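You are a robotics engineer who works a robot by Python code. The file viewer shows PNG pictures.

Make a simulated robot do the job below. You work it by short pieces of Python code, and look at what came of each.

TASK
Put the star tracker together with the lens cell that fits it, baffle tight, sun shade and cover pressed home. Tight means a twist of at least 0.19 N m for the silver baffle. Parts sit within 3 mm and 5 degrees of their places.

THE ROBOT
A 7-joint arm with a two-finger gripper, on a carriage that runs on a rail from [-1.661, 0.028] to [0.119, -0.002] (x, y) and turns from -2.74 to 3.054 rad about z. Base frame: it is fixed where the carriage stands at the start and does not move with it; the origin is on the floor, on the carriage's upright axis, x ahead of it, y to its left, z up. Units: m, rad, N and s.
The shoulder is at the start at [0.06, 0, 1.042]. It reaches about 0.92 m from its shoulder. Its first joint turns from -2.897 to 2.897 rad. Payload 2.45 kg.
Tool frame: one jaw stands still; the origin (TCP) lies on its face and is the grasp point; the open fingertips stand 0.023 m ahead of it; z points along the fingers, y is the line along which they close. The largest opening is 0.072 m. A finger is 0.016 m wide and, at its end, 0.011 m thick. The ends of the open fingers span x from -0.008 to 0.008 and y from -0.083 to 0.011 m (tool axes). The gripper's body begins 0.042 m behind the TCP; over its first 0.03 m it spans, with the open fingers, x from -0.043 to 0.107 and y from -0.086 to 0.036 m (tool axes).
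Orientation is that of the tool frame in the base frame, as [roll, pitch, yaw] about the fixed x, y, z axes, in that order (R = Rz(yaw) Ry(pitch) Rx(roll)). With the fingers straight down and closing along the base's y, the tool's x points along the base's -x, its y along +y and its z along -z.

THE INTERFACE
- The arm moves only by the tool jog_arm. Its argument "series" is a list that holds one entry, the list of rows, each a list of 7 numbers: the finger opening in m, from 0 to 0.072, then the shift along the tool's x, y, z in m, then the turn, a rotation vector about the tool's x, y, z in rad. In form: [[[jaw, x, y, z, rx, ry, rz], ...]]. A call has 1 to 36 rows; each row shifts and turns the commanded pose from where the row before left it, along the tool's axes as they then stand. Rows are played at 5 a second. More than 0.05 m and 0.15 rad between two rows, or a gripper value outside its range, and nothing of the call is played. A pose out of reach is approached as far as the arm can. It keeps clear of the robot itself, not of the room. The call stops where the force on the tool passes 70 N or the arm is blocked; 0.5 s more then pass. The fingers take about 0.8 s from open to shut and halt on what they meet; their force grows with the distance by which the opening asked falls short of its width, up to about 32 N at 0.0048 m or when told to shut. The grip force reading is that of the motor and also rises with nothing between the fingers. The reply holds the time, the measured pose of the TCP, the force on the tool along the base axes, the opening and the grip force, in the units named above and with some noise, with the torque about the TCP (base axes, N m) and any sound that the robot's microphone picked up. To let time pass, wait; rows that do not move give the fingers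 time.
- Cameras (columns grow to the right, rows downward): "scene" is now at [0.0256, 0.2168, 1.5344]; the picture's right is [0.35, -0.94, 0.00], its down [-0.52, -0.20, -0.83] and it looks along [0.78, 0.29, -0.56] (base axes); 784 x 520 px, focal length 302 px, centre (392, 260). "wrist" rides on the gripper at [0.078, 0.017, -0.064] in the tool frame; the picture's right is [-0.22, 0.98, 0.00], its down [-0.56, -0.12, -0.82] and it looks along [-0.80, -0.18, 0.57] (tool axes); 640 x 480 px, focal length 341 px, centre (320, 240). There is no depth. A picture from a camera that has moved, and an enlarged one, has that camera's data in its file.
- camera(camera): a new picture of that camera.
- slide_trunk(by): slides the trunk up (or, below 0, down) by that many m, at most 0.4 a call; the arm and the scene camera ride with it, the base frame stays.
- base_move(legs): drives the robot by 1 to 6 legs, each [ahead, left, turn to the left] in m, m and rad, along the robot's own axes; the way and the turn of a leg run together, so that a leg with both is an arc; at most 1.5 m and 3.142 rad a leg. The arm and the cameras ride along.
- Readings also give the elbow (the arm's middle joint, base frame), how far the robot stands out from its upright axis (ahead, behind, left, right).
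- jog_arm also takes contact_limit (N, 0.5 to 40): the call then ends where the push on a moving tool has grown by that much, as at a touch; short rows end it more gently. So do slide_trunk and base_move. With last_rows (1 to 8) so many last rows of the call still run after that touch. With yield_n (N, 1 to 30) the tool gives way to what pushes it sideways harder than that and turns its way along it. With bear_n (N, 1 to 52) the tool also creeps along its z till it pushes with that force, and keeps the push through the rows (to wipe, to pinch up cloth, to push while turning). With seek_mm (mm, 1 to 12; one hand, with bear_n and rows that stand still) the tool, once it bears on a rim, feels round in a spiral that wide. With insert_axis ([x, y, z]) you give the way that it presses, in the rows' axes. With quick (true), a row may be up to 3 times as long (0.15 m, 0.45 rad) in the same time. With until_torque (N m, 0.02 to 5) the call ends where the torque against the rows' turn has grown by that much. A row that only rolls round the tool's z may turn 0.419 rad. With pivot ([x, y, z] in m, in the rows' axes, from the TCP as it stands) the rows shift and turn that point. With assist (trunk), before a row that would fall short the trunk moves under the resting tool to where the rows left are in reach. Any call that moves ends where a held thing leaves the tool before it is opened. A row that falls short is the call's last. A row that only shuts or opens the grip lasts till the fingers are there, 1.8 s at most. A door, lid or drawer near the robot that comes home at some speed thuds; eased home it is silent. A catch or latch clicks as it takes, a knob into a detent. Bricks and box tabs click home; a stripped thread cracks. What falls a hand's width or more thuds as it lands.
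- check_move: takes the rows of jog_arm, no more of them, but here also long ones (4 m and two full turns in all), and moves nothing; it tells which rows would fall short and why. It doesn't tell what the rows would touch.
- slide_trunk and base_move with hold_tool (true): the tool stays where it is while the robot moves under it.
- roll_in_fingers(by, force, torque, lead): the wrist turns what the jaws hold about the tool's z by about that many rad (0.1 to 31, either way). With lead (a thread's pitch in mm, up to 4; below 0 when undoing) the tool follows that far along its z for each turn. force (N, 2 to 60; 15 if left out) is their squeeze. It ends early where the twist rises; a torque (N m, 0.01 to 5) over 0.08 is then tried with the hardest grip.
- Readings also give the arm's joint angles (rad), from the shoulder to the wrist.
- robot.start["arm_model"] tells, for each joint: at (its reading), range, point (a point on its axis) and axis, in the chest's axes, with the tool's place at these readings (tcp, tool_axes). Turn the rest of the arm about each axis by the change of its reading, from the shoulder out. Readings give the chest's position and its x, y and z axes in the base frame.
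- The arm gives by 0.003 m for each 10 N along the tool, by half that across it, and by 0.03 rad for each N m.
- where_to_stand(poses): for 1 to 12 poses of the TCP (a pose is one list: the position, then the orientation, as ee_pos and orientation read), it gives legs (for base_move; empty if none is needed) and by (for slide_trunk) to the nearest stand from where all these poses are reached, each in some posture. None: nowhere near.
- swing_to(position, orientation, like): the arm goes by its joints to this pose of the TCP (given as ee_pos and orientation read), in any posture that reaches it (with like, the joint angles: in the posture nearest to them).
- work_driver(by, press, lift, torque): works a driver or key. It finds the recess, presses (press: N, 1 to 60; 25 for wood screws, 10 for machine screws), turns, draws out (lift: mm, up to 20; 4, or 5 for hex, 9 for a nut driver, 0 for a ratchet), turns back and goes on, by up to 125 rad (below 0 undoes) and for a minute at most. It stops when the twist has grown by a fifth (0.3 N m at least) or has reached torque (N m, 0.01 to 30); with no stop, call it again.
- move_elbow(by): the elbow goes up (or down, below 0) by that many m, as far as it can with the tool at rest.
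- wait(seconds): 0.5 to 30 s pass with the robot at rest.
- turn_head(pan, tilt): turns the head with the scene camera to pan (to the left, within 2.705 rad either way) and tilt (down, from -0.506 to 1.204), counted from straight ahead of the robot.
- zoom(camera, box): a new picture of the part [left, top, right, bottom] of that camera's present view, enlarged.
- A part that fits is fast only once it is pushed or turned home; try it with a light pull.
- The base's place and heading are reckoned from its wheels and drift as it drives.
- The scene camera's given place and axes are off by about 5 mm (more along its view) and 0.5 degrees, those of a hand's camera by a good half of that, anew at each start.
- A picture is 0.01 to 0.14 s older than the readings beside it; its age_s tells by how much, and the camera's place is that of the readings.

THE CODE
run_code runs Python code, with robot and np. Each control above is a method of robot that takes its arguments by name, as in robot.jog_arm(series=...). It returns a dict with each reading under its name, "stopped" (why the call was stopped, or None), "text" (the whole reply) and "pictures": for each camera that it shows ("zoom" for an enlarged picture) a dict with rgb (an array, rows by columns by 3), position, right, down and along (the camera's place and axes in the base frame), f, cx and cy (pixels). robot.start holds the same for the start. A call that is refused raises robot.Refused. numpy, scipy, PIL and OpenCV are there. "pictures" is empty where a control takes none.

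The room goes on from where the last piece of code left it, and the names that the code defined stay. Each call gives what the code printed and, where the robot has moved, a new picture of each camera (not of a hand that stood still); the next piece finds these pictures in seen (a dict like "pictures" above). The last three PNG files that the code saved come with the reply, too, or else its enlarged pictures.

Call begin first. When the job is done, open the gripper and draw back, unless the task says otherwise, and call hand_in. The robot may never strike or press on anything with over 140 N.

Request:
begin()

```text
The code runs in /workdir/runs/start0.
clock: 0.0
ee_pos: [0.3588, -0.0878, 1.2024]
orientation: [-3.141, 0.001, -3.14]
contact_force: [0.0, -0.2, 0.2]
torque: [0.0, 0.03, -0.02]
gripper_width: 0.0719
grasp_force: 0.1
joint angles: [0.449, -0.115, 0.148, 2.005, -0.412, 1.485, -0.738]
elbow: [0.0547, 0.0108, 1.4499]
trunk travel left (down, up): [-0.525, 0.065]
robot x, y, heading: [0.0012, 0.002, 0.001]
stands out: [0.423, 1.873, 0.25, 0.219]
chest position: [-0.0001, -0.0, 1.0418]
chest axes: [[1.0, 0.0, 0.0], [0.0, 1.0, 0.0], [0.0, 0.0, 1.0]]
head pan, tilt: [0.36, 0.595]
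at 0 s; pictures: scene, wrist
```

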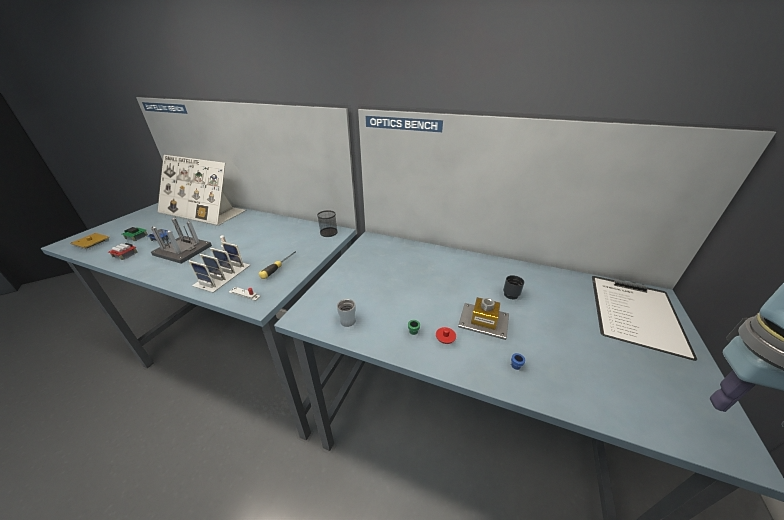

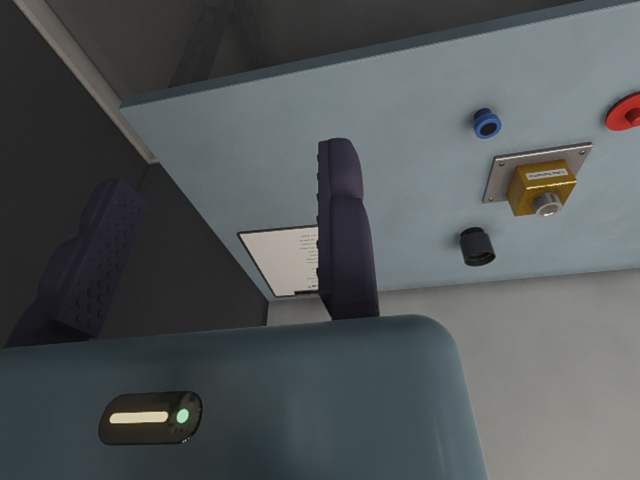

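```python
print(robot.start.keys())
print(robot.start['arm_model'])
for k,p in robot.start['pictures'].items():
    print(k,{a:b for a,b in p.items() if a!='rgb'})
r=robot.zoom(camera='scene',box=[430,260,560,380])
r=robot.zoom(camera='scene',box=[320,270,460,370])
r=robot.zoom(camera='scene',box=[580,265,710,365])
```

```text
dict_keys(['stopped', 'text', 'clock', 'ee_pos', 'orientation', 'contact_force', 'torque', 'gripper_width', 'grasp_force', 'joint angles', 'elbow', 'trunk travel left (down, up)', 'robot x, y, heading', 'stands out', 'chest position', 'chest axes', 'head pan, tilt', 'pictures', 'arm_model'])
{'at': [0.44942, -0.11606, 0.1487, 2.00521, -0.41242, 1.48545, -0.73775], 'range': [[-2.86234, 2.86234], [-1.46608, 2.05949], [-2.56563, 2.56563], [0.03491, 2.56563], [-2.86234, 2.86234], [-2.86234, 2.86234], [-3.00197, 3.00197]], 'point': [[0.06, 0.0, -0.1684], [0.06, 0.0, 0.0], [0.0473, 0.0061, 0.1209], [0.054, 0.0092, 0.4075], [0.1595, -0.0236, 0.4113], [0.359, -0.0869, 0.342], [0.359, -0.0869, 0.272]], 'axis': [[0.0, 0.0, -1.0], [0.4344, 0.9007, 0.0], [-0.1042, 0.0503, 0.9933], [0.2971, 0.9547, -0.0171], [0.9049, -0.2872, -0.3142], [0.5824, 0.6407, -0.5002], [-0.0001, 0.0, -1.0]], 'slides': [False, False, False, False, False, False, False], 'tcp': [0.359, -0.0869, 0.1604], 'tool_axes': [[-1.0, 0.0001, 0.0001], [0.0001, 1.0, 0.0], [-0.0001, 0.0, -1.0]]}
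scene {'position': array([0.0256, 0.2168, 1.5344]), 'right': array([ 0.3522, -0.9359,  0.    ]), 'down': array([-0.5241, -0.1972, -0.8285]), 'along': array([ 0.7754,  0.2918, -0.56  ]), 'f': 302.3, 'cx': 392.0, 'cy': 260.0, 'age_s': 0.048}
wrist {'position': array([ 0.2814, -0.0694,  1.2663]), 'right': array([ 0.2175,  0.9761, -0.0025]), 'down': array([ 0.5602, -0.1227,  0.8193]), 'along': array([ 0.7994, -0.1795, -0.5734]), 'f': 340.8, 'cx': 320.0, 'cy': 240.0, 'age_s': 0.029}
at 0 s; pictures: 002_zoom.png, 003_zoom.png, 004_zoom.png
```

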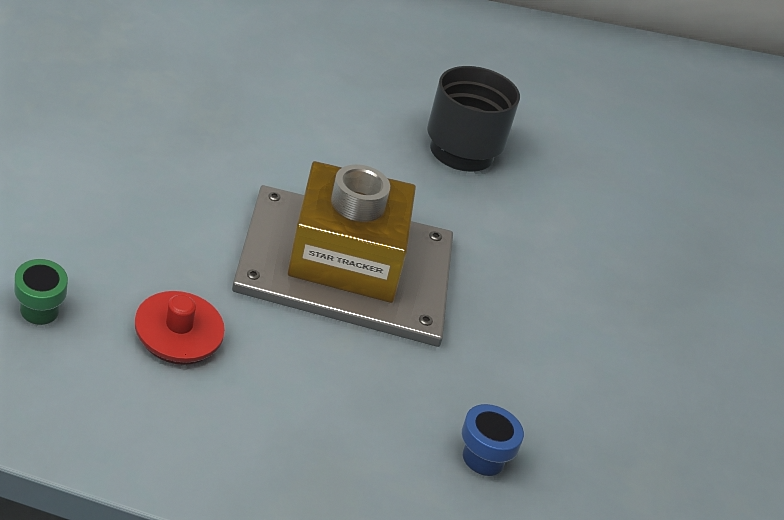

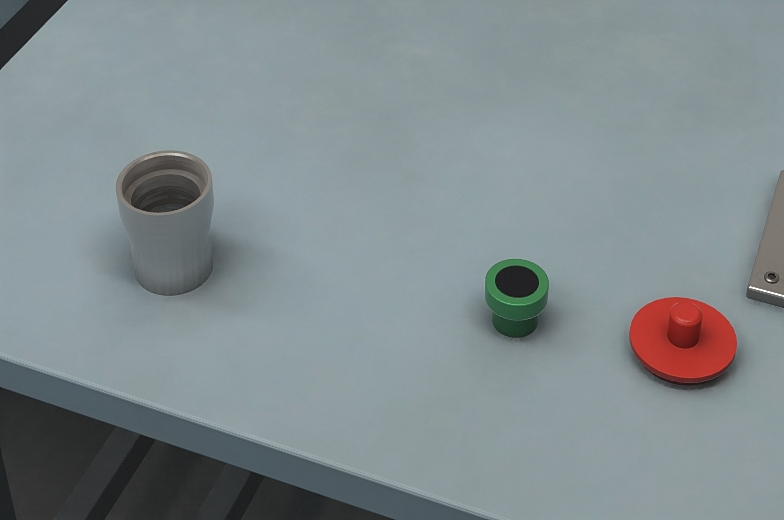

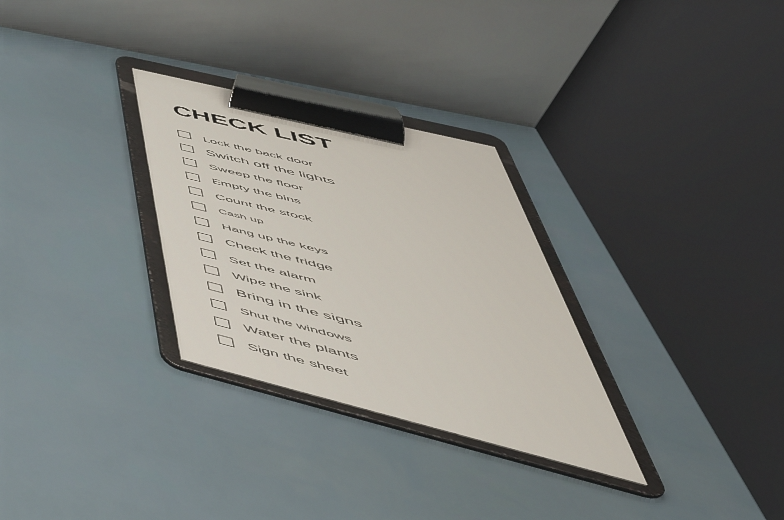

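```python
from scipy.spatial.transform import Rotation as Rot
from PIL import Image, ImageDraw
import cv2
np.set_printoptions(precision=4,suppress=True,linewidth=150)
def ray(p,u,v):
    d=np.array(p['along'])+np.array(p['right'])*(u-p['cx'])/p['f']+np.array(p['down'])*(v-p['cy'])/p['f']
    return np.array(p['position']),d/np.linalg.norm(d)
def tri(obs):
    A=np.zeros((3,3));b=np.zeros(3);rs=[ray(*o) for o in obs]
    for o,d in rs:
        M=np.eye(3)-np.outer(d,d);A+=M;b+=M@o
    x=np.linalg.solve(A,b)
    return x,[float(np.linalg.norm(np.cross(x-o,d))) for o,d in rs]
def onz(p,u,v,z):
    o,d=ray(p,u,v);return o+d*(z-o[2])/d[2]
def proj(p,X):
    X=np.asarray(X)-np.array(p['position'])
    z=X@np.array(p['along'])
    return np.stack([p['cx']+p['f']*(X@np.array(p['right']))/z,p['cy']+p['f']*(X@np.array(p['down']))/z],-1)
S0=robot.start['pictures']['scene'];W0=robot.start['pictures']['wrist']
print('blue',tri([(S0,518,358.5),(W0,488,129)]))
print('neck',tri([(S0,488,301.5),(W0,548,208)]))
print('shade',tri([(S0,514,280),(W0,480,259)]))
print('plate fl',tri([(S0,458.5,325),(W0,592,144)]))
print('plate fr',tri([(S0,506.5,337),(W0,494,157)]))
print('plate br',tri([(S0,509,313),(W0,483,203)]))
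```

```text
blue (array([0.6171, 0.0885, 0.8787]), [0.0016152364665281335, 0.0016152364665279794])
neck (array([0.7588, 0.188 , 0.9229]), [0.00439225172917726, 0.004392251729177356])
shade (array([0.924 , 0.1167, 0.9052]), [0.0029943370295503133, 0.0029943370295502795])
plate fl (array([0.7032, 0.2568, 0.8539]), [0.003374590155162023, 0.003374590155161886])
plate fr (array([0.7009, 0.1178, 0.8548]), [0.005710636454009226, 0.005710636454009415])
plate br (array([0.807 , 0.1168, 0.8572]), [0.003809760562040773, 0.0038097605620408858])
at 0 s; pictures: none, as the robot has not moved
```

```python
for n,(u,v,z) in dict(baffle=(348,321,.848),green=(414,331,.848),red=(446,338,.85),blue=(517,365,.848),shade=(512,294,.848),e1=(276,325,.848),e2=(784,490,.848),e3=(365,233,.848),e4=(675,287,.848)).items():
    print(n,onz(S0,u,v,z))
for P in ([0.924,0.12,0.90],[0.76,0.19,0.93],[0.76,0.19,1.08],[0.62,0.09,0.87],[0.6,0.5,0.89]):
    try:
        r=robot.where_to_stand(poses=[P+[np.pi,0,np.pi]])
        print(P,r['text'])
    except Exception as e: print(e)
```

```text
baffle [0.6093 0.5833 0.848 ]
green [0.6423 0.3781 0.848 ]
red [0.6475 0.282  0.85  ]
blue [0.6239 0.0843 0.848 ]
shade [0.9254 0.1097 0.848 ]
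e1 [0.5162 0.7827 0.848 ]
e2 [ 0.5061 -0.4013  0.848 ]
e3 [1.1424 0.7719 0.848 ]
e4 [ 1.1714 -0.4349  0.848 ]
[0.924, 0.12, 0.9] legs: None
by: None
[0.76, 0.19, 0.93] legs: [[0.1161, -0.0019, 0.0]]
by: 0.0
[0.76, 0.19, 1.08] legs: [[0.1161, -0.0019, 0.0]]
by: 0.0
[0.62, 0.09, 0.87] legs: []
by: 0.0
[0.6, 0.5, 0.89] legs: [[0.1161, -0.0019, 0.0]]
by: 0.0
at 0 s; pictures: scene, wrist
```

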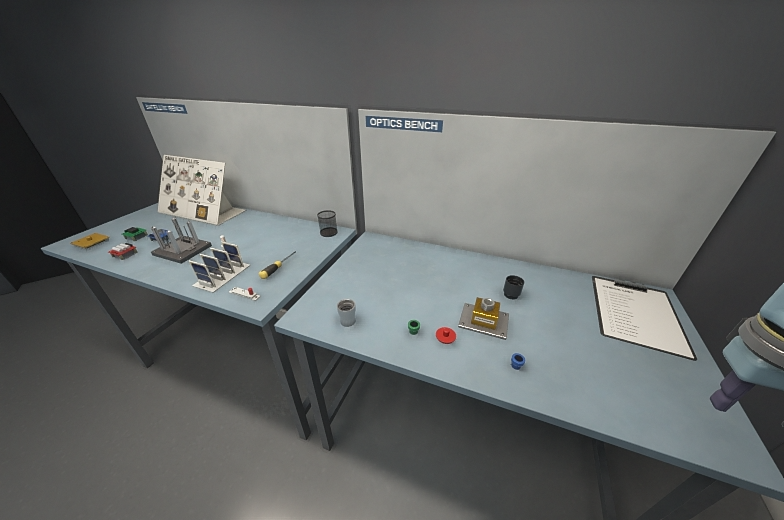

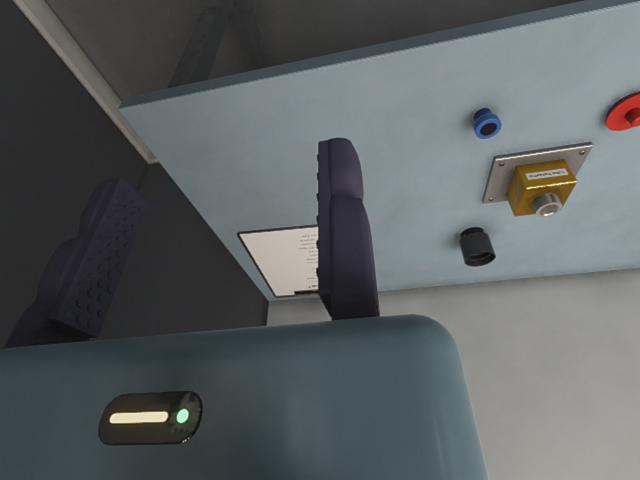

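```python
def ori(R): return list(Rot.from_matrix(R).as_euler('xyz'))
def Rof(o): return Rot.from_euler('xyz',o).as_matrix()
def Rdown(yaw=0.0,tilt=0.0):
    # yaw=0: tool x -> -X, y -> +Y ; tilt>0: fingers lean toward the heading direction
    R0=np.array([[-1,0,0],[0,1,0],[0,0,-1.]])
    return Rot.from_euler('z',yaw).as_matrix()@Rot.from_euler('y',-tilt).as_matrix()@R0
print(Rdown(0,0.5))
for t in (0,10,15,20,25,30,40,50):
    for flip in (0,1):
        R=Rdown(0.15,np.radians(t))
        if flip: R=R@Rot.from_euler('z',np.pi).as_matrix()
        out=[]
        for P in ([0.924,0.12,0.885],[0.924,0.12,0.95],[0.76,0.19,1.02]):
            r=robot.where_to_stand(poses=[P+ori(R)])
            out.append(r['text'].replace('\n',' '))
        print(t,flip,out)
```

```text
[[-0.8776  0.      0.4794]
 [ 0.      1.      0.    ]
 [-0.4794  0.     -0.8776]]
0 0 ['legs: None by: None', 'legs: None by: None', 'legs: [[0.1161, -0.0019, 0.0]] by: 0.0']
0 1 ['legs: None by: None', 'legs: None by: None', 'legs: [[0.1161, -0.0019, 0.0]] by: 0.0']
10 0 ['legs: None by: None', 'legs: None by: None', 'legs: [[0.1161, -0.0019, 0.0]] by: 0.0']
10 1 ['legs: None by: None', 'legs: None by: None', 'legs: [[0.1161, -0.0019, 0.0]] by: 0.0']
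15 0 ['legs: None by: None', 'legs: None by: None', 'legs: [[0.1161, -0.0019, 0.0]] by: 0.0']
15 1 ['legs: None by: None', 'legs: None by: None', 'legs: [[0.1161, -0.0019, 0.0]] by: 0.0']
20 0 ['legs: [[0.1161, -0.0019, 0.0]] by: 0.0', 'legs: None by: None', 'legs: [[0.1161, -0.0019, 0.0]] by: 0.0']
20 1 ['legs: [[0.1161, -0.0019, 0.0]] by: 0.0', 'legs: None by: None', 'legs: [[0.1161, -0.0019, 0.0]] by: 0.0']
25 0 ['legs: [[0.1161, -0.0019, 0.0]] by: 0.0', 'legs: [[0.1161, -0.0019, 0.0]] by: 0.0', 'legs: [[0.0888, -0.0015, 0.0]] by: 0.0']
25 1 ['legs: [[0.1161, -0.0019, 0.0]] by: 0.0', 'legs: [[0.1161, -0.0019, 0.0]] by: 0.0', 'legs: [[0.0888, -0.0015, 0.0]] by: 0.0']
30 0 ['legs: [[0.1161, -0.0019, 0.0]] by: 0.0', 'legs: [[0.1161, -0.0019, 0.0]] by: 0.0', 'legs: [[0.0687, -0.0011, 0.0]] by: 0.0']
30 1 ['legs: [[0.1161, -0.0019, 0.0]] by: 0.0', 'legs: [[0.1161, -0.0019, 0.0]] by: 0.0', 'legs: [[0.0687, -0.0011, 0.0]] by: 0.0']
40 0 ['legs: [[0.1161, -0.0019, 0.0]] by: 0.0', 'legs: [[0.1161, -0.0019, 0.0]] by: 0.0', 'legs: [[0.0687, -0.0011, 0.0]] by: 0.0']
40 1 ['legs: [[0.1161, -0.0019, 0.0]] by: 0.0', 'legs: [[0.1161, -0.0019, 0.0]] by: 0.0', 'legs: [[0.0687, -0.0011, 0.0]] by: 0.0']
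50 0 ['legs: [[0.1161, -0.0019, 0.0]] by: 0.0', 'legs: [[0.1161, -0.0019, 0.0]] by: 0.0', 'legs: [[0.0163, -0.0003, 0.0]] by: 0.0']
50 1 ['legs: [[0.1161, -0.0019, 0.0]] by: 0.0', 'legs: [[0.1161, -0.0019, 0.0]] by: 0.0', 'legs: [[0.0163, -0.0003, 0.0]] by: 0.0']
at 0 s; pictures: scene, wrist
```

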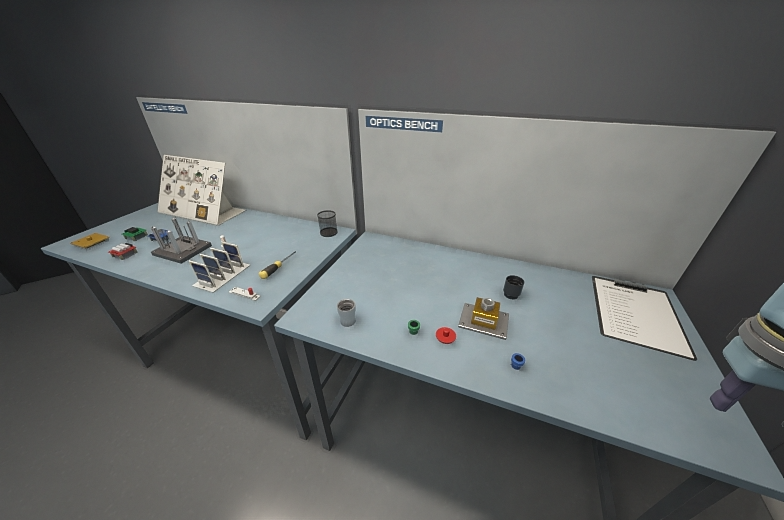

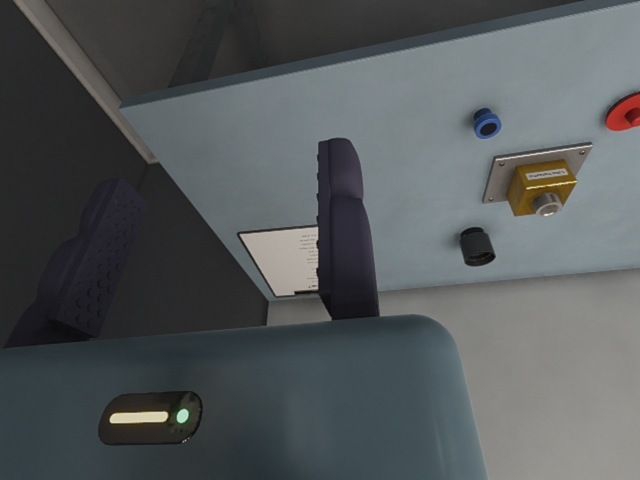

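```python
r=robot.where_to_stand(poses=[[0.61,0.60,0.89]+ori(Rdown(0.8)),[0.61,0.60,0.97]+ori(Rdown(0.8)),[0.924,0.12,0.95]+ori(Rdown(0.15,0.5))])
print(r['text'])
r=robot.base_move(legs=[[0.116,-0.002,0],[0,0,0.4]])
print(r['text'])
r=robot.turn_head(pan=-0.25,tilt=0.8)
print(r['text'])
```

```text
legs: None
by: None
clock: 2.5
ee_pos: [0.4793, 0.0593, 1.2031]
orientation: [-3.14, -0.001, -2.74]
contact_force: [-0.5, 0.2, 0.0]
torque: [0.02, -0.01, 0.01]
gripper_width: 0.0719
grasp_force: 0.0
joint angles: [0.449, -0.115, 0.148, 2.005, -0.414, 1.485, -0.738]
elbow: [0.1627, 0.03, 1.4514]
trunk travel left (down, up): [-0.525, 0.065]
robot x, y, heading: [0.1163, -0.0009, 0.398]
stands out: [0.423, 1.864, 0.918, 0.219]
chest position: [0.1143, -0.0011, 1.0414]
chest axes: [[0.9205, 0.3908, 0.0], [-0.3908, 0.9205, 0.0], [0.0, 0.0, 1.0]]
head pan, tilt: [0.36, 0.595]
clock: 4.0
ee_pos: [0.4793, 0.0595, 1.2031]
orientation: [-3.14, -0.001, -2.74]
contact_force: [0.0, -0.1, 0.0]
torque: [0.02, 0.0, -0.03]
gripper_width: 0.0719
grasp_force: 0.1
joint angles: [0.449, -0.115, 0.148, 2.005, -0.412, 1.485, -0.738]
elbow: [0.1627, 0.03, 1.4514]
trunk travel left (down, up): [-0.525, 0.065]
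robot x, y, heading: [0.1163, -0.0009, 0.398]
stands out: [0.423, 1.864, 0.918, 0.218]
chest position: [0.1143, -0.0011, 1.0414]
chest axes: [[0.9203, 0.3912, 0.0], [-0.3912, 0.9203, 0.0], [0.0, 0.0, 1.0]]
head pan, tilt: [-0.251, 0.799]
at 4 s; pictures: scene, wrist
```

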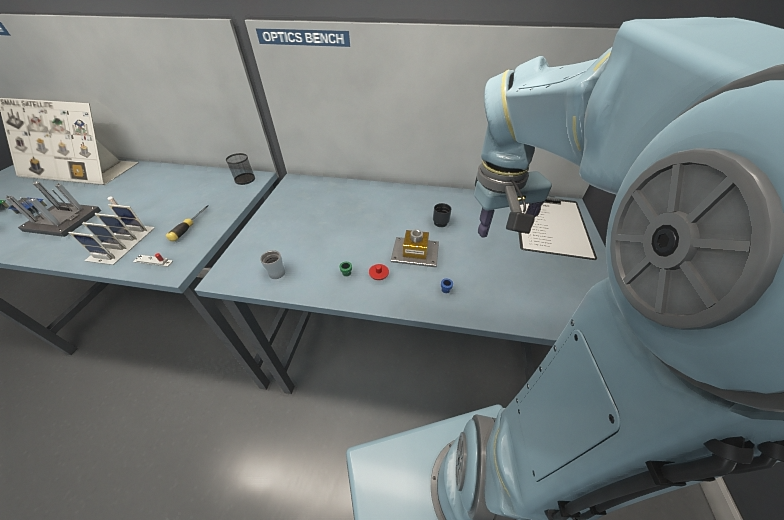

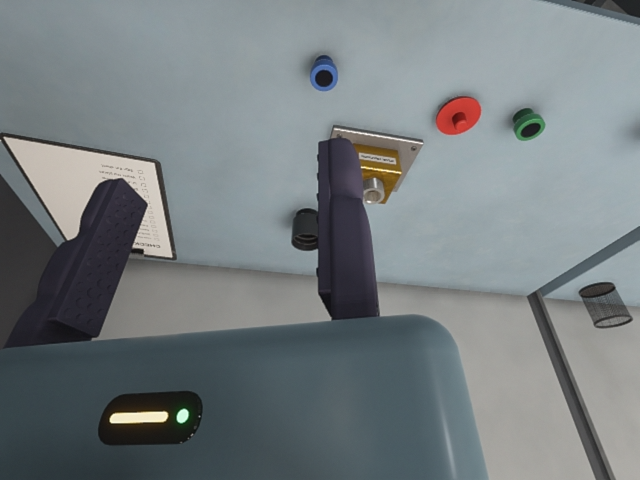

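```python
import pickle, os
ST={'r':r,'jaw':0.072}
def upd(r):
    ST['r']=r; return r
def pose():
    r=ST['r']; return np.array(r['ee_pos']),Rof(r['orientation'])
def brief(r):
    P=np.array(r['ee_pos']);R=Rof(r['orientation'])
    s=f"t={r['clock']} P={P} z={R[:,2]} y={R[:,1]} F={r['contact_force']} T={r['torque']} w={r['gripper_width']} g={r['grasp_force']} stopped={r['stopped']}"
    known=('clock','ee_pos','orientation','contact_force','torque','gripper_width','grasp_force','joint angles','elbow','trunk travel','robot x','stands out','chest','head pan')
    ex=[l for l in r['text'].split('\n') if not l.startswith(known)]
    print(s,' | '.join(ex))
def mkrows(P0,R0,P1,R1,jaw,step=0.03,astep=0.1,nmin=1):
    rv=Rot.from_matrix(R0.T@R1).as_rotvec()
    n=max(nmin,int(np.ceil(np.linalg.norm(P1-P0)/step)),int(np.ceil(np.linalg.norm(rv)/astep)))
    rows=[];R=R0.copy()
    for i in range(n):
        d=R.T@((P1-P0)/n)
        rows.append([float(jaw)]+[float(x) for x in d]+[float(x) for x in rv/n])
        R=R@Rot.from_rotvec(rv/n).as_matrix()
    return rows
def goto(P,R=None,jaw=None,step=0.03,astep=0.1,check=True,quiet=False,**kw):
    P0,R0=pose()
    if R is None:R=R0
    if jaw is None: jaw=ST['jaw']
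    ST['jaw']=jaw
    rows=mkrows(P0,R0,np.array(P,float),R,jaw,step,astep)
    for i in range(0,len(rows),36):
        if check:
            c=robot.check_move(series=[rows[i:i+36]])
            ST['chk']=c
            if 'short' in c['text'] and not c['text'].lower().startswith(('all','no ','every')): 
                print('CHECK:',c['text']); raise RuntimeError('short')
        r=upd(robot.jog_arm(series=[rows[i:i+36]],**kw))
        if r['stopped']: break
    if not quiet: brief(r)
    return r
P0,R0=pose()
rows=mkrows(P0,R0,np.array([0.66,0.12,1.05]),Rdown(0.3),0.072)
c=robot.check_move(series=[rows]);print(c)
rows=mkrows(P0,R0,np.array([0.96,0.12,1.05]),Rdown(0.3),0.072)
c=robot.check_move(series=[rows]);print(c)
```

```text
{'stopped': None, 'text': 'every row is in reach', 'every row is in reach': '', 'pictures': {}}
{'stopped': None, 'text': 'would fall short: row 14, 15, 16, 17 (row 14: the arm is stretched; short by 0.009 m and 0.0 rad; no clear posture reaches the last pose from here; with assist the robot looks for a place from which the rows are in reach)', 'would fall short': 'row 14, 15, 16, 17 (row 14: the arm is stretched; short by 0.009 m and 0.0 rad; no clear posture reaches the last pose from here; with assist the robot looks for a place from which the rows are in reach)', 'pictures': {}}
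at 4 s; pictures: scene, wrist
```

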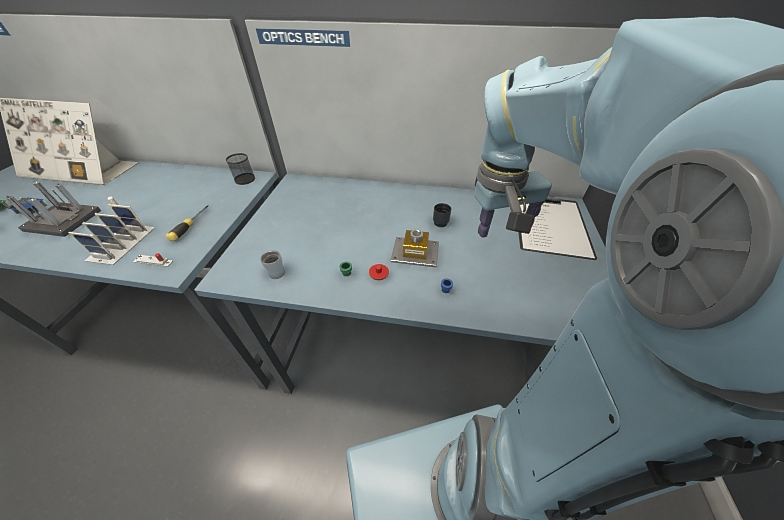

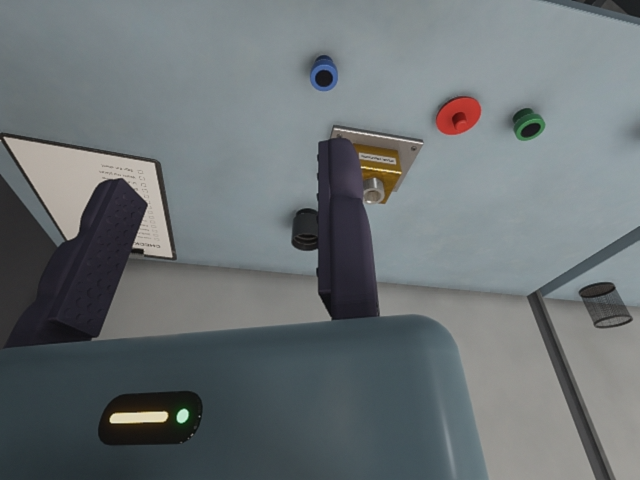

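```python
V={}
def snap(name,cam='wrist'):
    r=robot.camera(camera=cam); p=dict(r['pictures'][cam])
    if 'ee_pos' in r: upd(r)
    p['P'],p['R']=pose(); V[name]=p
    return p
def zm(name,box,cam='wrist'):
    r=robot.zoom(camera=cam,box=[int(b) for b in box]); p=dict(r['pictures']['zoom'])
    p['P'],p['R']=pose(); V[name]=p
    return p
def zat(name,X,half=50,cam='wrist',ref=None):
    if ref is None: ref=snap(name+'_full',cam)
    u,v=proj(ref,np.array(X)); h,w=ref['rgb'].shape[:2]
    hw=half*w/h
    u=min(max(u,hw),w-hw); v=min(max(v,half),h-half)
    return zm(name,[u-hw,v-half,u+hw,v+half],cam)
goto([0.71,0.21,1.01],Rdown(0.0))
p=zat('neck1',[0.759,0.188,0.91],60)
print({k:v for k,v in p.items() if k!='rgb'},p['rgb'].shape)
print(robot.camera(camera='wrist').keys())
```

```text
t=6.8 P=[0.7094 0.2092 1.0108] z=[ 0.      0.0016 -1.    ] y=[0.0006 1.     0.0016] F=[-0.7, 0.1, 0.4] T=[0.01, -0.01, 0.0] w=0.0719 g=0.0 stopped=None joints allow a turn about the tool's z of: [4.712, -3.491]
{'position': array([0.6302, 0.2286, 1.0754]), 'right': array([0.2189, 0.9758, 0.0002]), 'down': array([ 0.5604, -0.1258,  0.8186]), 'along': array([ 0.7988, -0.1791, -0.5743]), 'f': 1363.2, 'cx': 400.0, 'cy': 628.0, 'age_s': 0.028, 'P': array([0.7094, 0.2092, 1.0108]), 'R': array([[-1.    ,  0.0006,  0.    ],
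       [ 0.0006,  1.    ,  0.0016],
       [ 0.    ,  0.0016, -1.    ]])} (480, 640, 3)
dict_keys(['stopped', 'text', 'taken', 'pictures'])
at 7 s; pictures: scene, wrist, 070_zoom.png
```

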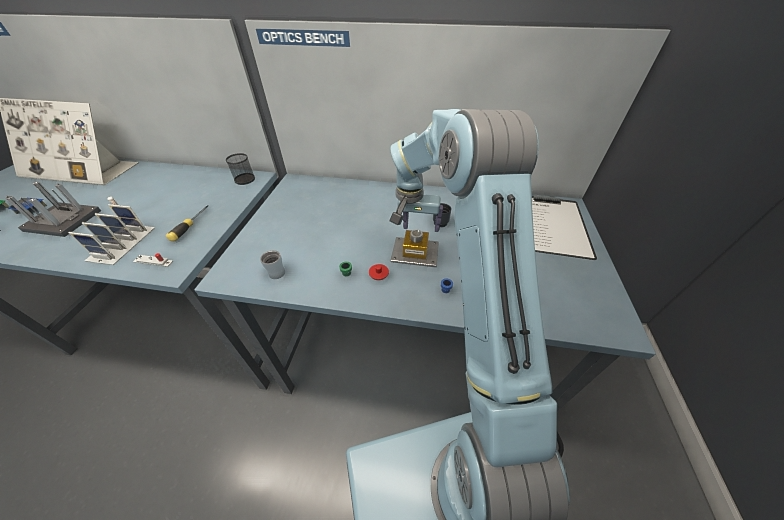

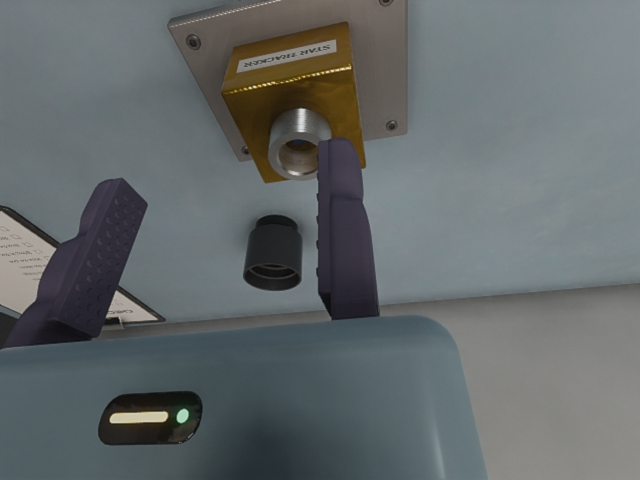

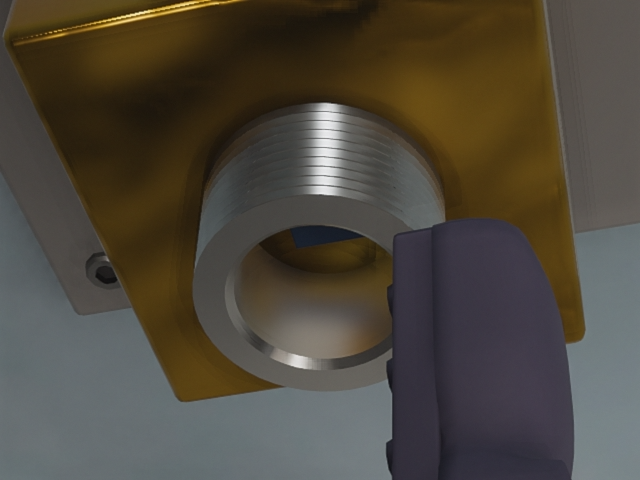

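```python
N0=np.array([0.759,0.188,0.92])
def viewpose(X,yaw,back=0.035,side=0.03,up=0.085):
    R=Rdown(yaw); return np.array(X)+R[:,0]*back+R[:,1]*side+np.array([0,0,up]),R
for i,yaw in enumerate((0,1.2,-1.2)):
    P,R=viewpose(N0,yaw)
    goto(P,R)
    upd(robot.wait(seconds=0.5))
    zat(f'neckA{i}',N0-[0,0,0.005],55)
```

```text
t=7.5 P=[0.7235 0.2197 1.0047] z=[ 0.      0.0016 -1.    ] y=[0.0006 1.     0.0016] F=[-0.5, 0.0, 0.5] T=[-0.04, -0.02, -0.01] w=0.0719 g=0.1 stopped=None joints allow a turn about the tool's z of: [4.712, -3.491]
t=11.0 P=[0.7171 0.1647 1.0038] z=[-0.0022 -0.0013 -1.    ] y=[-0.9312  0.3646  0.0016] F=[-0.2, -0.2, -0.2] T=[0.02, 0.02, 0.0] w=0.0719 g=0.2 stopped=None joints allow a turn about the tool's z of: [6.109, -2.269]
t=16.7 P=[0.776  0.2328 1.0044] z=[ 0.0031 -0.0009 -1.    ] y=[0.9301 0.3674 0.0026] F=[0.1, -0.7, 1.5] T=[-0.01, 0.0, 0.01] w=0.0719 g=0.0 stopped=None joints allow a turn about the tool's z of: [3.316, -4.538]
at 17 s; pictures: scene, wrist, 077_zoom.png, 082_zoom.png, 087_zoom.png
```

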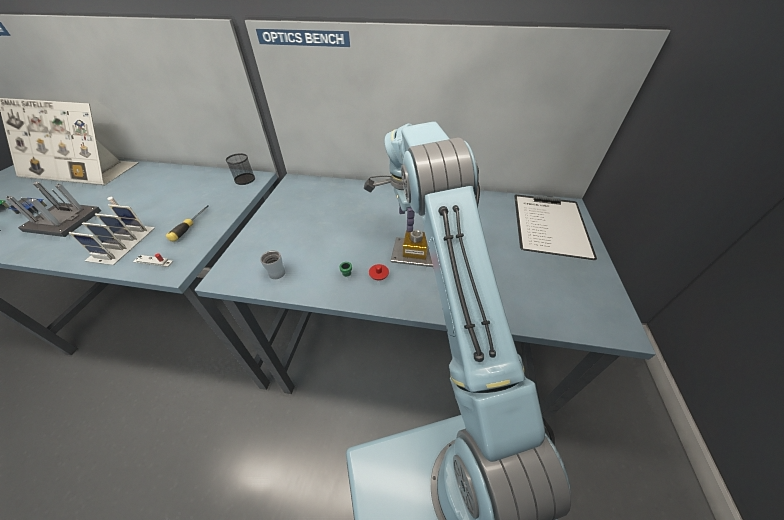

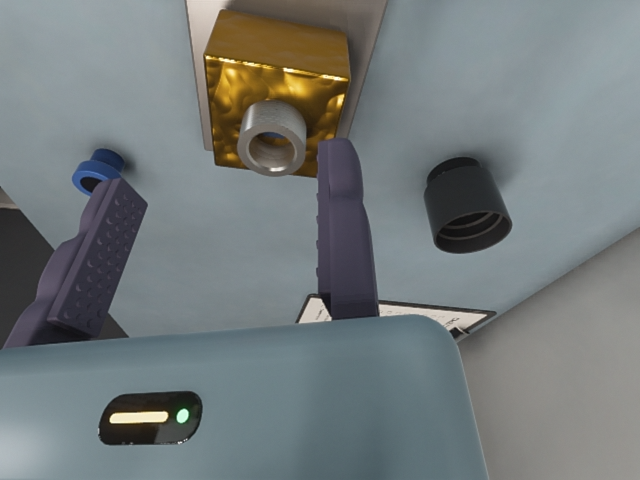

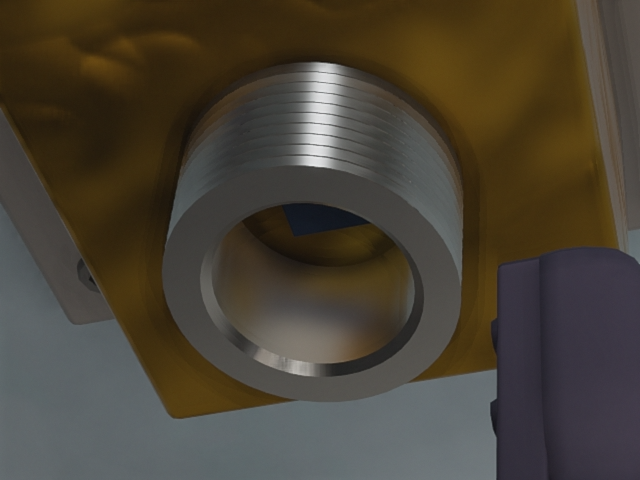

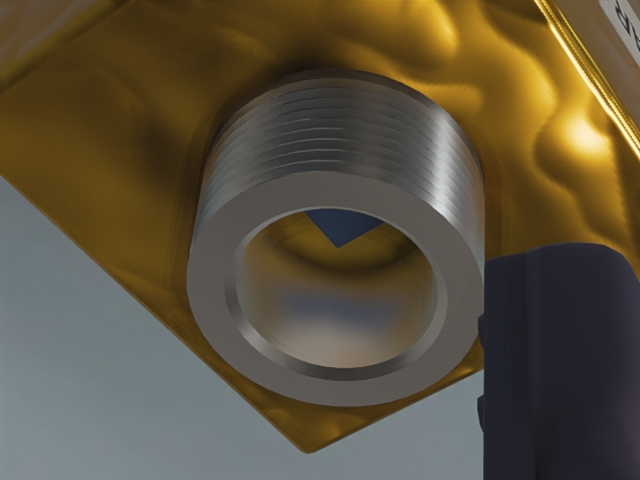

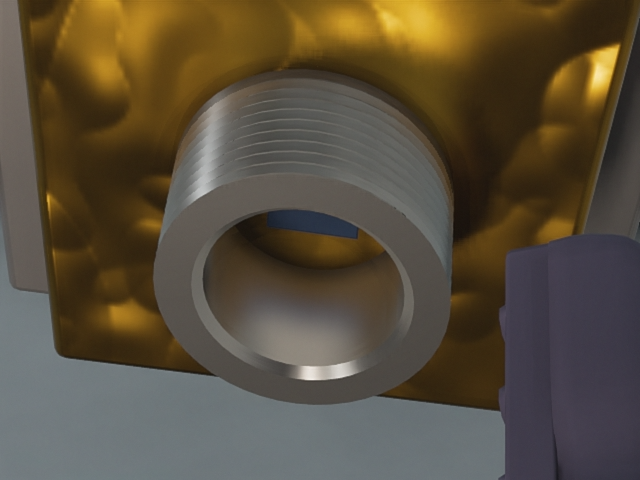

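```python
B0=np.array([0.621,0.086,0.875])
goto([0.66,0.15,1.02],Rdown(-0.6))
for i,(yaw,back,up) in enumerate(((-0.9,0.035,0.075),(0.9,0.035,0.075),(0.0,0.065,0.045))):
    P,R=viewpose(B0,yaw,back=back,up=up,side=0.036)
    goto(P,R)
    upd(robot.wait(seconds=0.5))
    zat(f'blue{i}',B0-[0,0,0.01],55)
```

```text
t=18.9 P=[0.6593 0.15   1.0203] z=[ 0.0045 -0.0023 -1.    ] y=[0.5668 0.8239 0.0006] F=[-0.2, -0.7, 0.3] T=[-0.01, 0.0, 0.0] w=0.0719 g=0.1 stopped=None joints allow a turn about the tool's z of: [4.363, -4.189]
t=19.9 P=[0.6274 0.1358 0.9492] z=[ 0.0023 -0.002  -1.    ] y=[0.7843 0.6204 0.0006] F=[0.0, 0.7, 0.1] T=[-0.02, -0.03, 0.03] w=0.0719 g=0.0 stopped=None joints allow a turn about the tool's z of: [4.189, -4.712]
t=24.5 P=[0.5718 0.0815 0.952 ] z=[-0.0046  0.0049 -1.    ] y=[-0.7843  0.6203  0.0066] F=[0.5, 0.5, -0.4] T=[-0.04, 0.0, -0.01] w=0.0719 g=0.1 stopped=None joints allow a turn about the tool's z of: [6.283, -2.967]
t=27.3 P=[0.5555 0.1216 0.9183] z=[ 0.001   0.0016 -1.    ] y=[-0.0006  1.      0.0016] F=[0.0, -0.7, -0.4] T=[-0.03, -0.01, 0.03] w=0.0719 g=0.1 stopped=None joints allow a turn about the tool's z of: [5.236, -4.014]
at 28 s; pictures: scene, wrist, 095_zoom.png, 100_zoom.png, 105_zoom.png
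```

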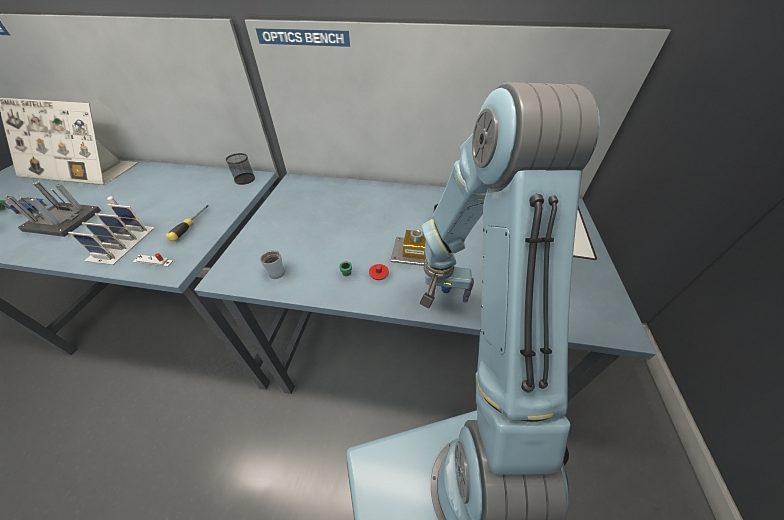

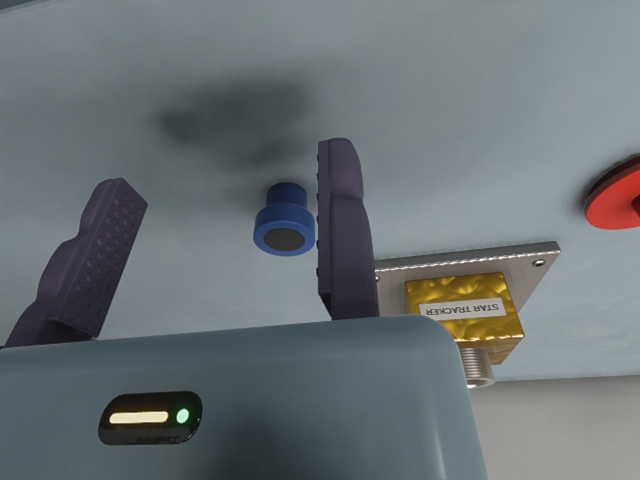

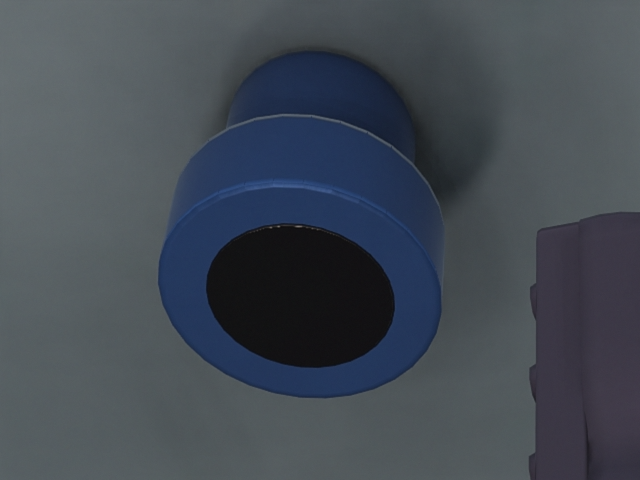

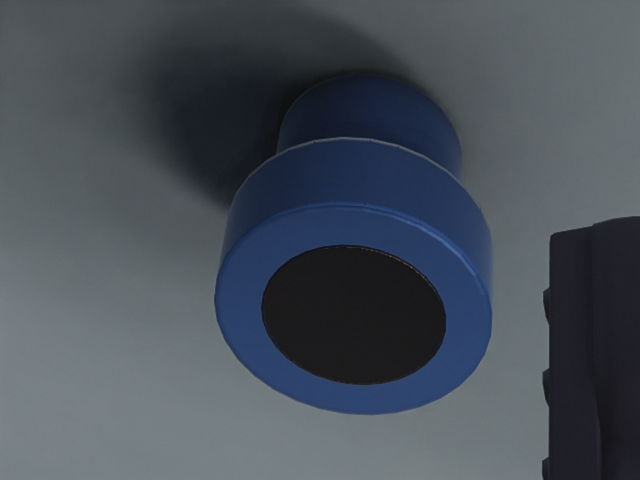

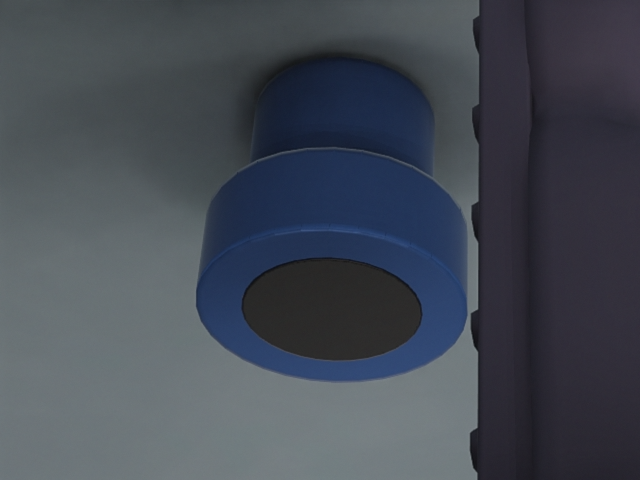

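```python
G0=np.array([0.640,0.379,0.875])
goto([0.56,0.13,0.99])
goto([0.62,0.40,0.99],Rdown(-0.5))
for i,(yaw,back,up) in enumerate(((-0.6,0.035,0.075),(1.2,0.035,0.075),(0.3,0.065,0.045))):
    P,R=viewpose(G0,yaw,back=back,up=up,side=0.038)
    goto(P,R)
    upd(robot.wait(seconds=0.5))
    zat(f'green{i}',G0-[0,0,0.01],55)
```

```text
t=28.8 P=[0.5603 0.1297 0.9892] z=[-0.      0.0016 -1.    ] y=[-0.0036  1.      0.0016] F=[-0.8, 0.4, 0.5] T=[-0.01, 0.01, 0.01] w=0.0719 g=0.1 stopped=None joints allow a turn about the tool's z of: [5.236, -3.84]
t=31.3 P=[0.6184 0.3996 0.9903] z=[-0.0013 -0.0045 -1.    ] y=[ 0.4808  0.8768 -0.0046] F=[0.1, 0.7, 0.7] T=[0.0, 0.01, 0.0] w=0.0719 g=0.1 stopped=None joints allow a turn about the tool's z of: [3.84, -4.363]
t=32.2 P=[0.6339 0.4307 0.9497] z=[-0.0005  0.0011 -1.    ] y=[0.5651 0.825  0.0006] F=[0.3, -0.9, 0.3] T=[-0.01, -0.02, 0.0] w=0.0719 g=0.0 stopped=None joints allow a turn about the tool's z of: [3.665, -4.363]
t=36.7 P=[0.5925 0.3615 0.948 ] z=[ 0.0013  0.0016 -1.    ] y=[-0.9319  0.3627 -0.0006] F=[0.3, -0.2, -0.9] T=[-0.05, 0.03, 0.01] w=0.0719 g=0.1 stopped=None joints allow a turn about the tool's z of: [5.76, -2.793]
t=39.3 P=[0.5679 0.3946 0.9219] z=[ 0.0014  0.0021 -1.    ] y=[-0.299   0.9543  0.0016] F=[0.3, 0.2, 0.9] T=[-0.02, -0.03, 0.0] w=0.0719 g=0.0 stopped=None joints allow a turn about the tool's z of: [4.712, -3.84]
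at 40 s; pictures: scene, wrist, 115_zoom.png, 120_zoom.png, 125_zoom.png
```

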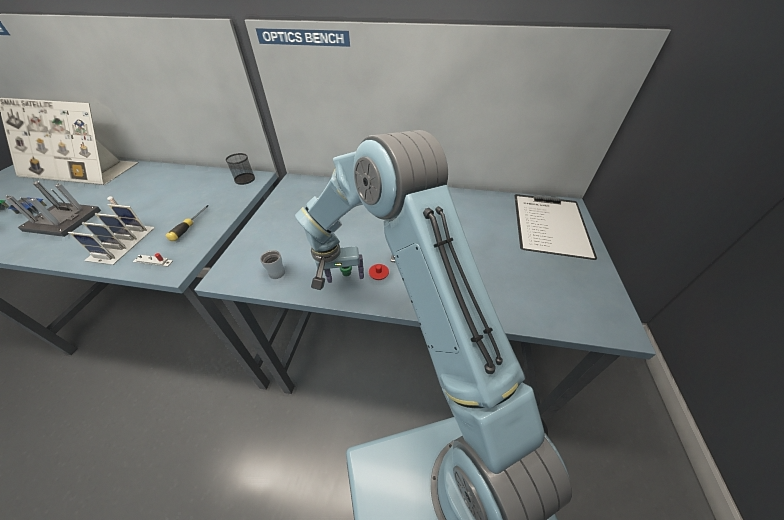

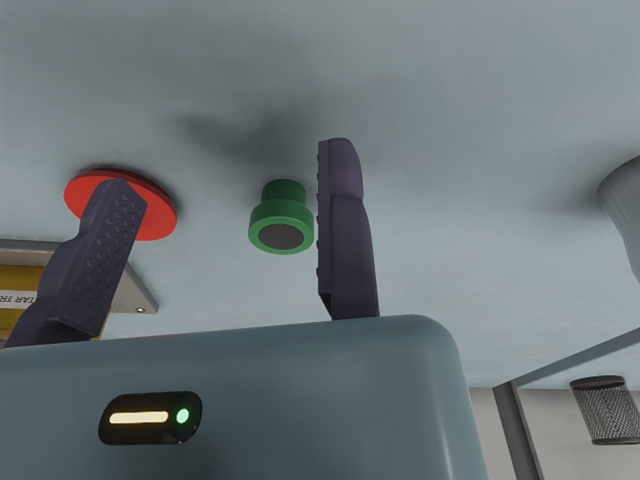

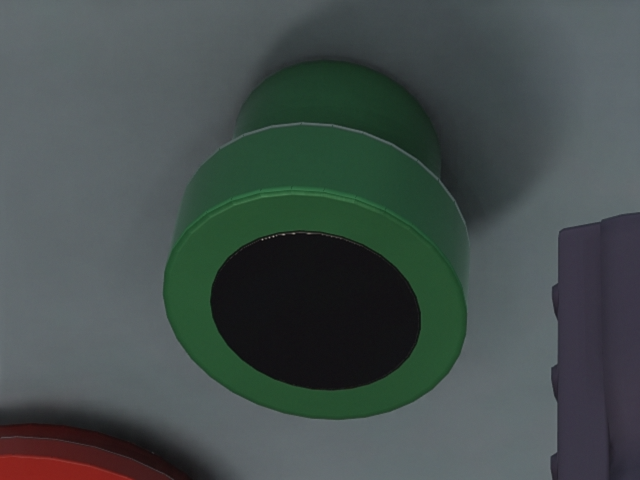

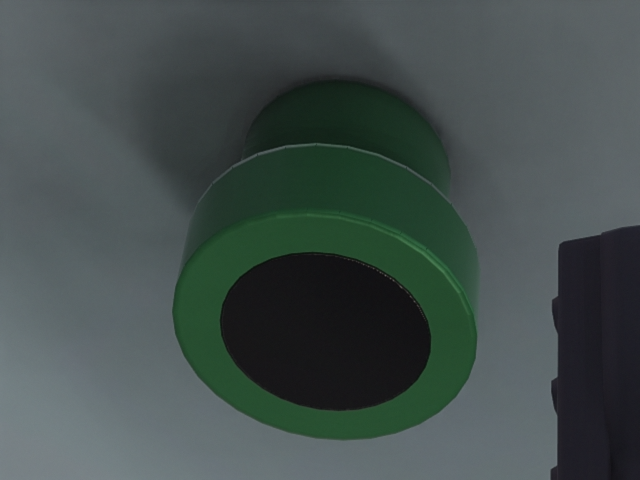

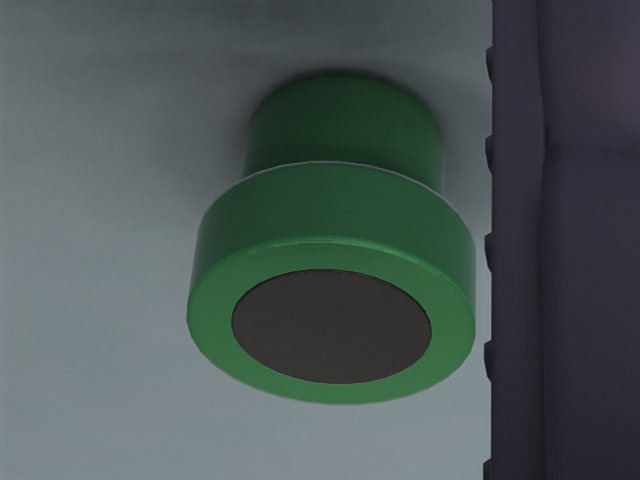

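```python
from scipy.optimize import least_squares
from scipy.ndimage import map_coordinates, gaussian_filter
def circ(c,r,n=120,a0=0,a1=2*np.pi):
    a=np.linspace(a0,a1,n,endpoint=False)
    return np.array(c)+r*np.stack([np.cos(a),np.sin(a),0*a],1)
def fitc2(X):
    A=np.c_[2*X[:,:2],np.ones(len(X))];b=(X[:,:2]**2).sum(1)
    s=np.linalg.lstsq(A,b,rcond=None)[0]
    return s[:2],np.sqrt(s[2]+s[0]**2+s[1]**2)
def edges(p,pts,z,k=4,iters=3,thr=2.0,mask=None):
    X=np.array([onz(p,u,v,z) for u,v in pts]);c,r=fitc2(X)
    im=gaussian_filter(p['rgb'].astype(float),(1,1,0))
    for it in range(iters):
        U=proj(p,circ([c[0],c[1],z],r,160));T=np.roll(U,-1,0)-np.roll(U,1,0);T/=np.linalg.norm(T,axis=1)[:,None];Nn=np.c_[T[:,1],-T[:,0]]
        s=np.arange(-k,k+.01,0.25);out=[]
        for u,n in zip(U,Nn):
            if not(5<u[0]<im.shape[1]-5 and 5<u[1]<im.shape[0]-5): continue
            if mask is not None and not mask(*u): continue
            q=u+s[:,None]*n
            pr=np.stack([map_coordinates(im[...,ch],[q[:,1]-.5,q[:,0]-.5],order=1) for ch in range(3)],1)
            g=np.linalg.norm(np.gradient(pr,axis=0),axis=1)*4
            j=g.argmax()
            if g[j]>thr and 0<j<len(s)-1: out.append(q[j])
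        out=np.array(out);X=np.array([onz(p,u,v,z) for u,v in out])
        res=least_squares(lambda q:(np.linalg.norm(X[:,:2]-q[:2],axis=1)-q[2])*1e3,[c[0],c[1],r],loss='cauchy',f_scale=0.08)
        c,r=res.x[:2],res.x[2];k=max(2.5,k*0.7)
    good=np.abs(res.fun)<0.25
    return out[good],c,r
E=[]
def addE(view,feat,pts,z,**kw):
    e,c,r=edges(V[view],pts,z,**kw);E.append((view,feat,e));print(view,feat,len(e),c,round(2*r*1e3,2))
addE('neckA0','neck_o',[(163,272),(461,290),(303,166),(320,401)],0.922)
addE('neckA0','neck_c',[(201,277),(424,289),(303,202),(318,377)],0.922)
addE('neckA1','neck_o',[(187,280),(484,295),(330,171),(345,406)],0.922)
addE('neckA1','neck_c',[(224,283),(448,293),(330,207),(342,381)],0.922)
addE('neckA2','neck_o',[(154,275),(451,295),(293,173),(312,404)],0.922)
addE('neckA2','neck_c',[(191,280),(414,295),(295,208),(310,380)],0.922)
addE('blue0','blue_l',[(206,285),(395,302),(290,224),(312,367)],0.875)
addE('blue1','blue_l',[(262,306),(446,322),(347,245),(362,384)],0.875)
addE('blue2','blue_l',[(242,304),(422,315),(327,258),(338,360)],0.875)
addE('green0','green_l',[(211,298),(421,320),(303,231),(330,390)],0.875)
addE('green1','green_l',[(220,320),(431,342),(312,252),(338,410)],0.875)
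addE('green2','green_l',[(231,320),(432,332),(325,269),(338,384)],0.875)
CAL=np.zeros(6)
def corr(p,cal=None):
    if cal is None: cal=CAL
    R=p['R'];q=dict(p);D=R@Rot.from_rotvec(cal[3:]).as_matrix()@R.T
    q['position']=np.array(p['position'])+R@cal[:3]
    for k in('right','down','along'): q[k]=D@np.array(p[k])
    return q
def backz(p,e,z):
    d=np.array(p['along'])+np.outer((e[:,0]-p['cx'])/p['f'],p['right'])+np.outer((e[:,1]-p['cy'])/p['f'],p['down'])
    o=np.array(p['position']);return o+d*((z-o[2])/d[:,2])[:,None]
F0={'neck_o':[.759,.188,.922,.016],'neck_c':[.759,.188,.922,.012],'blue_l':[.621,.086,.875,.009],'green_l':[.64,.379,.875,.01]}
def bundle(F0,E,fitcal=True,verbose=True):
    names=list(F0);views=sorted({v for v,f,e in E if f in F0})
    def res(x):
        cal=x[:6] if fitcal else CAL;out=[]
        dv=x[6+4*len(names):].reshape(-1,6)
        for v,f,e in E:
            if f not in F0: continue
            q=x[6+4*names.index(f):][:4]
            X=backz(corr(V[v],cal+dv[views.index(v)]),e,q[2])
            out.append((np.linalg.norm(X[:,:2]-q[:2],axis=1)-q[3])/0.0001/np.sqrt(len(e)/15))
        out.append(x[:3]/0.003);out.append(x[3:6]/0.006)
        out.append((dv[:,:3]/0.0003).ravel());out.append((dv[:,3:]/0.0015).ravel())
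        return np.concatenate(out)
    x0=np.r_[CAL,np.concatenate([F0[n] for n in names]),np.zeros(6*len(views))]
    s=least_squares(res,x0,x_scale=1e-3)
    F={n:s.x[6+4*i:10+4*i] for i,n in enumerate(names)}
    if verbose:
        print('cal',s.x[:6],'cost',s.cost)
        sd=np.sqrt(np.diag(np.linalg.inv(s.jac.T@s.jac)));print('sd',sd[:6])
        for i,n in enumerate(names):print(n,F[n][:3],'dia',round(F[n][3]*2e3,2),'sd mm',sd[6+4*i:10+4*i]*1e3)
    return s.x[:6],F,dict(zip(views,s.x[6+4*len(names):].reshape(-1,6)))
cal,F,DV=bundle(F0,E)
for k in DV:print(k,DV[k]*1e3)
```

```text
neckA0 neck_o 148 [0.7614 0.1863] 37.42
neckA0 neck_c 120 [0.7615 0.1863] 28.0
neckA1 neck_o 153 [0.7595 0.1918] 37.52
neckA1 neck_c 122 [0.7594 0.1918] 28.1
neckA2 neck_o 153 [0.7573 0.1842] 37.43
neckA2 neck_c 120 [0.7573 0.1841] 28.01
blue0 blue_l 160 [0.6197 0.0851] 22.73
blue1 blue_l 160 [0.6209 0.0914] 22.72
blue2 blue_l 160 [0.6231 0.0872] 22.91
green0 green_l 158 [0.6418 0.3769] 25.71
green1 green_l 160 [0.6429 0.3843] 25.78
green2 green_l 160 [0.6452 0.3809] 25.76
cal [ 0.0017  0.     -0.0002 -0.0005 -0.0021 -0.    ] cost 25.981324770161923
sd [0.001  0.0008 0.003  0.0016 0.0016 0.0052]
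neck_o [0.7571 0.188  0.9258] dia 36.61 sd mm [0.2753 0.246  3.2456 0.1545]
neck_c [0.7571 0.188  0.9259] dia 27.39 sd mm [0.2756 0.2471 3.2457 0.116 ]
blue_l [0.6179 0.0889 0.8782] dia 22.3 sd mm [0.3483 0.2924 3.1579 0.0883]
green_l [0.6394 0.3807 0.8789] dia 25.08 sd mm [0.3618 0.277  3.1665 0.1001]
blue0 [ 0.1979 -0.141  -0.0199  0.4854  0.5504  0.6611]
blue1 [ 0.0775 -0.1558 -0.0475  0.5195  0.1031  0.5478]
blue2 [-0.1597  0.0898  0.0655 -0.4516  0.0558 -0.5266]
green0 [-0.1039  0.0989 -0.0262 -0.3883 -0.3527 -0.4251]
green1 [ 0.0358  0.1638  0.1468 -0.8907  0.5684 -0.416 ]
green2 [-0.0079 -0.0544 -0.1209  0.4297 -0.873   0.1837]
neckA0 [ 0.2806  0.3041 -0.1163 -0.685   0.1462 -0.5237]
neckA1 [-0.0482 -0.2437  0.1728  0.6562  0.4574  0.6508]
neckA2 [-0.2547 -0.0617 -0.056   0.2907 -0.7859 -0.1528]
at 40 s; pictures: none, as the robot has not moved
```

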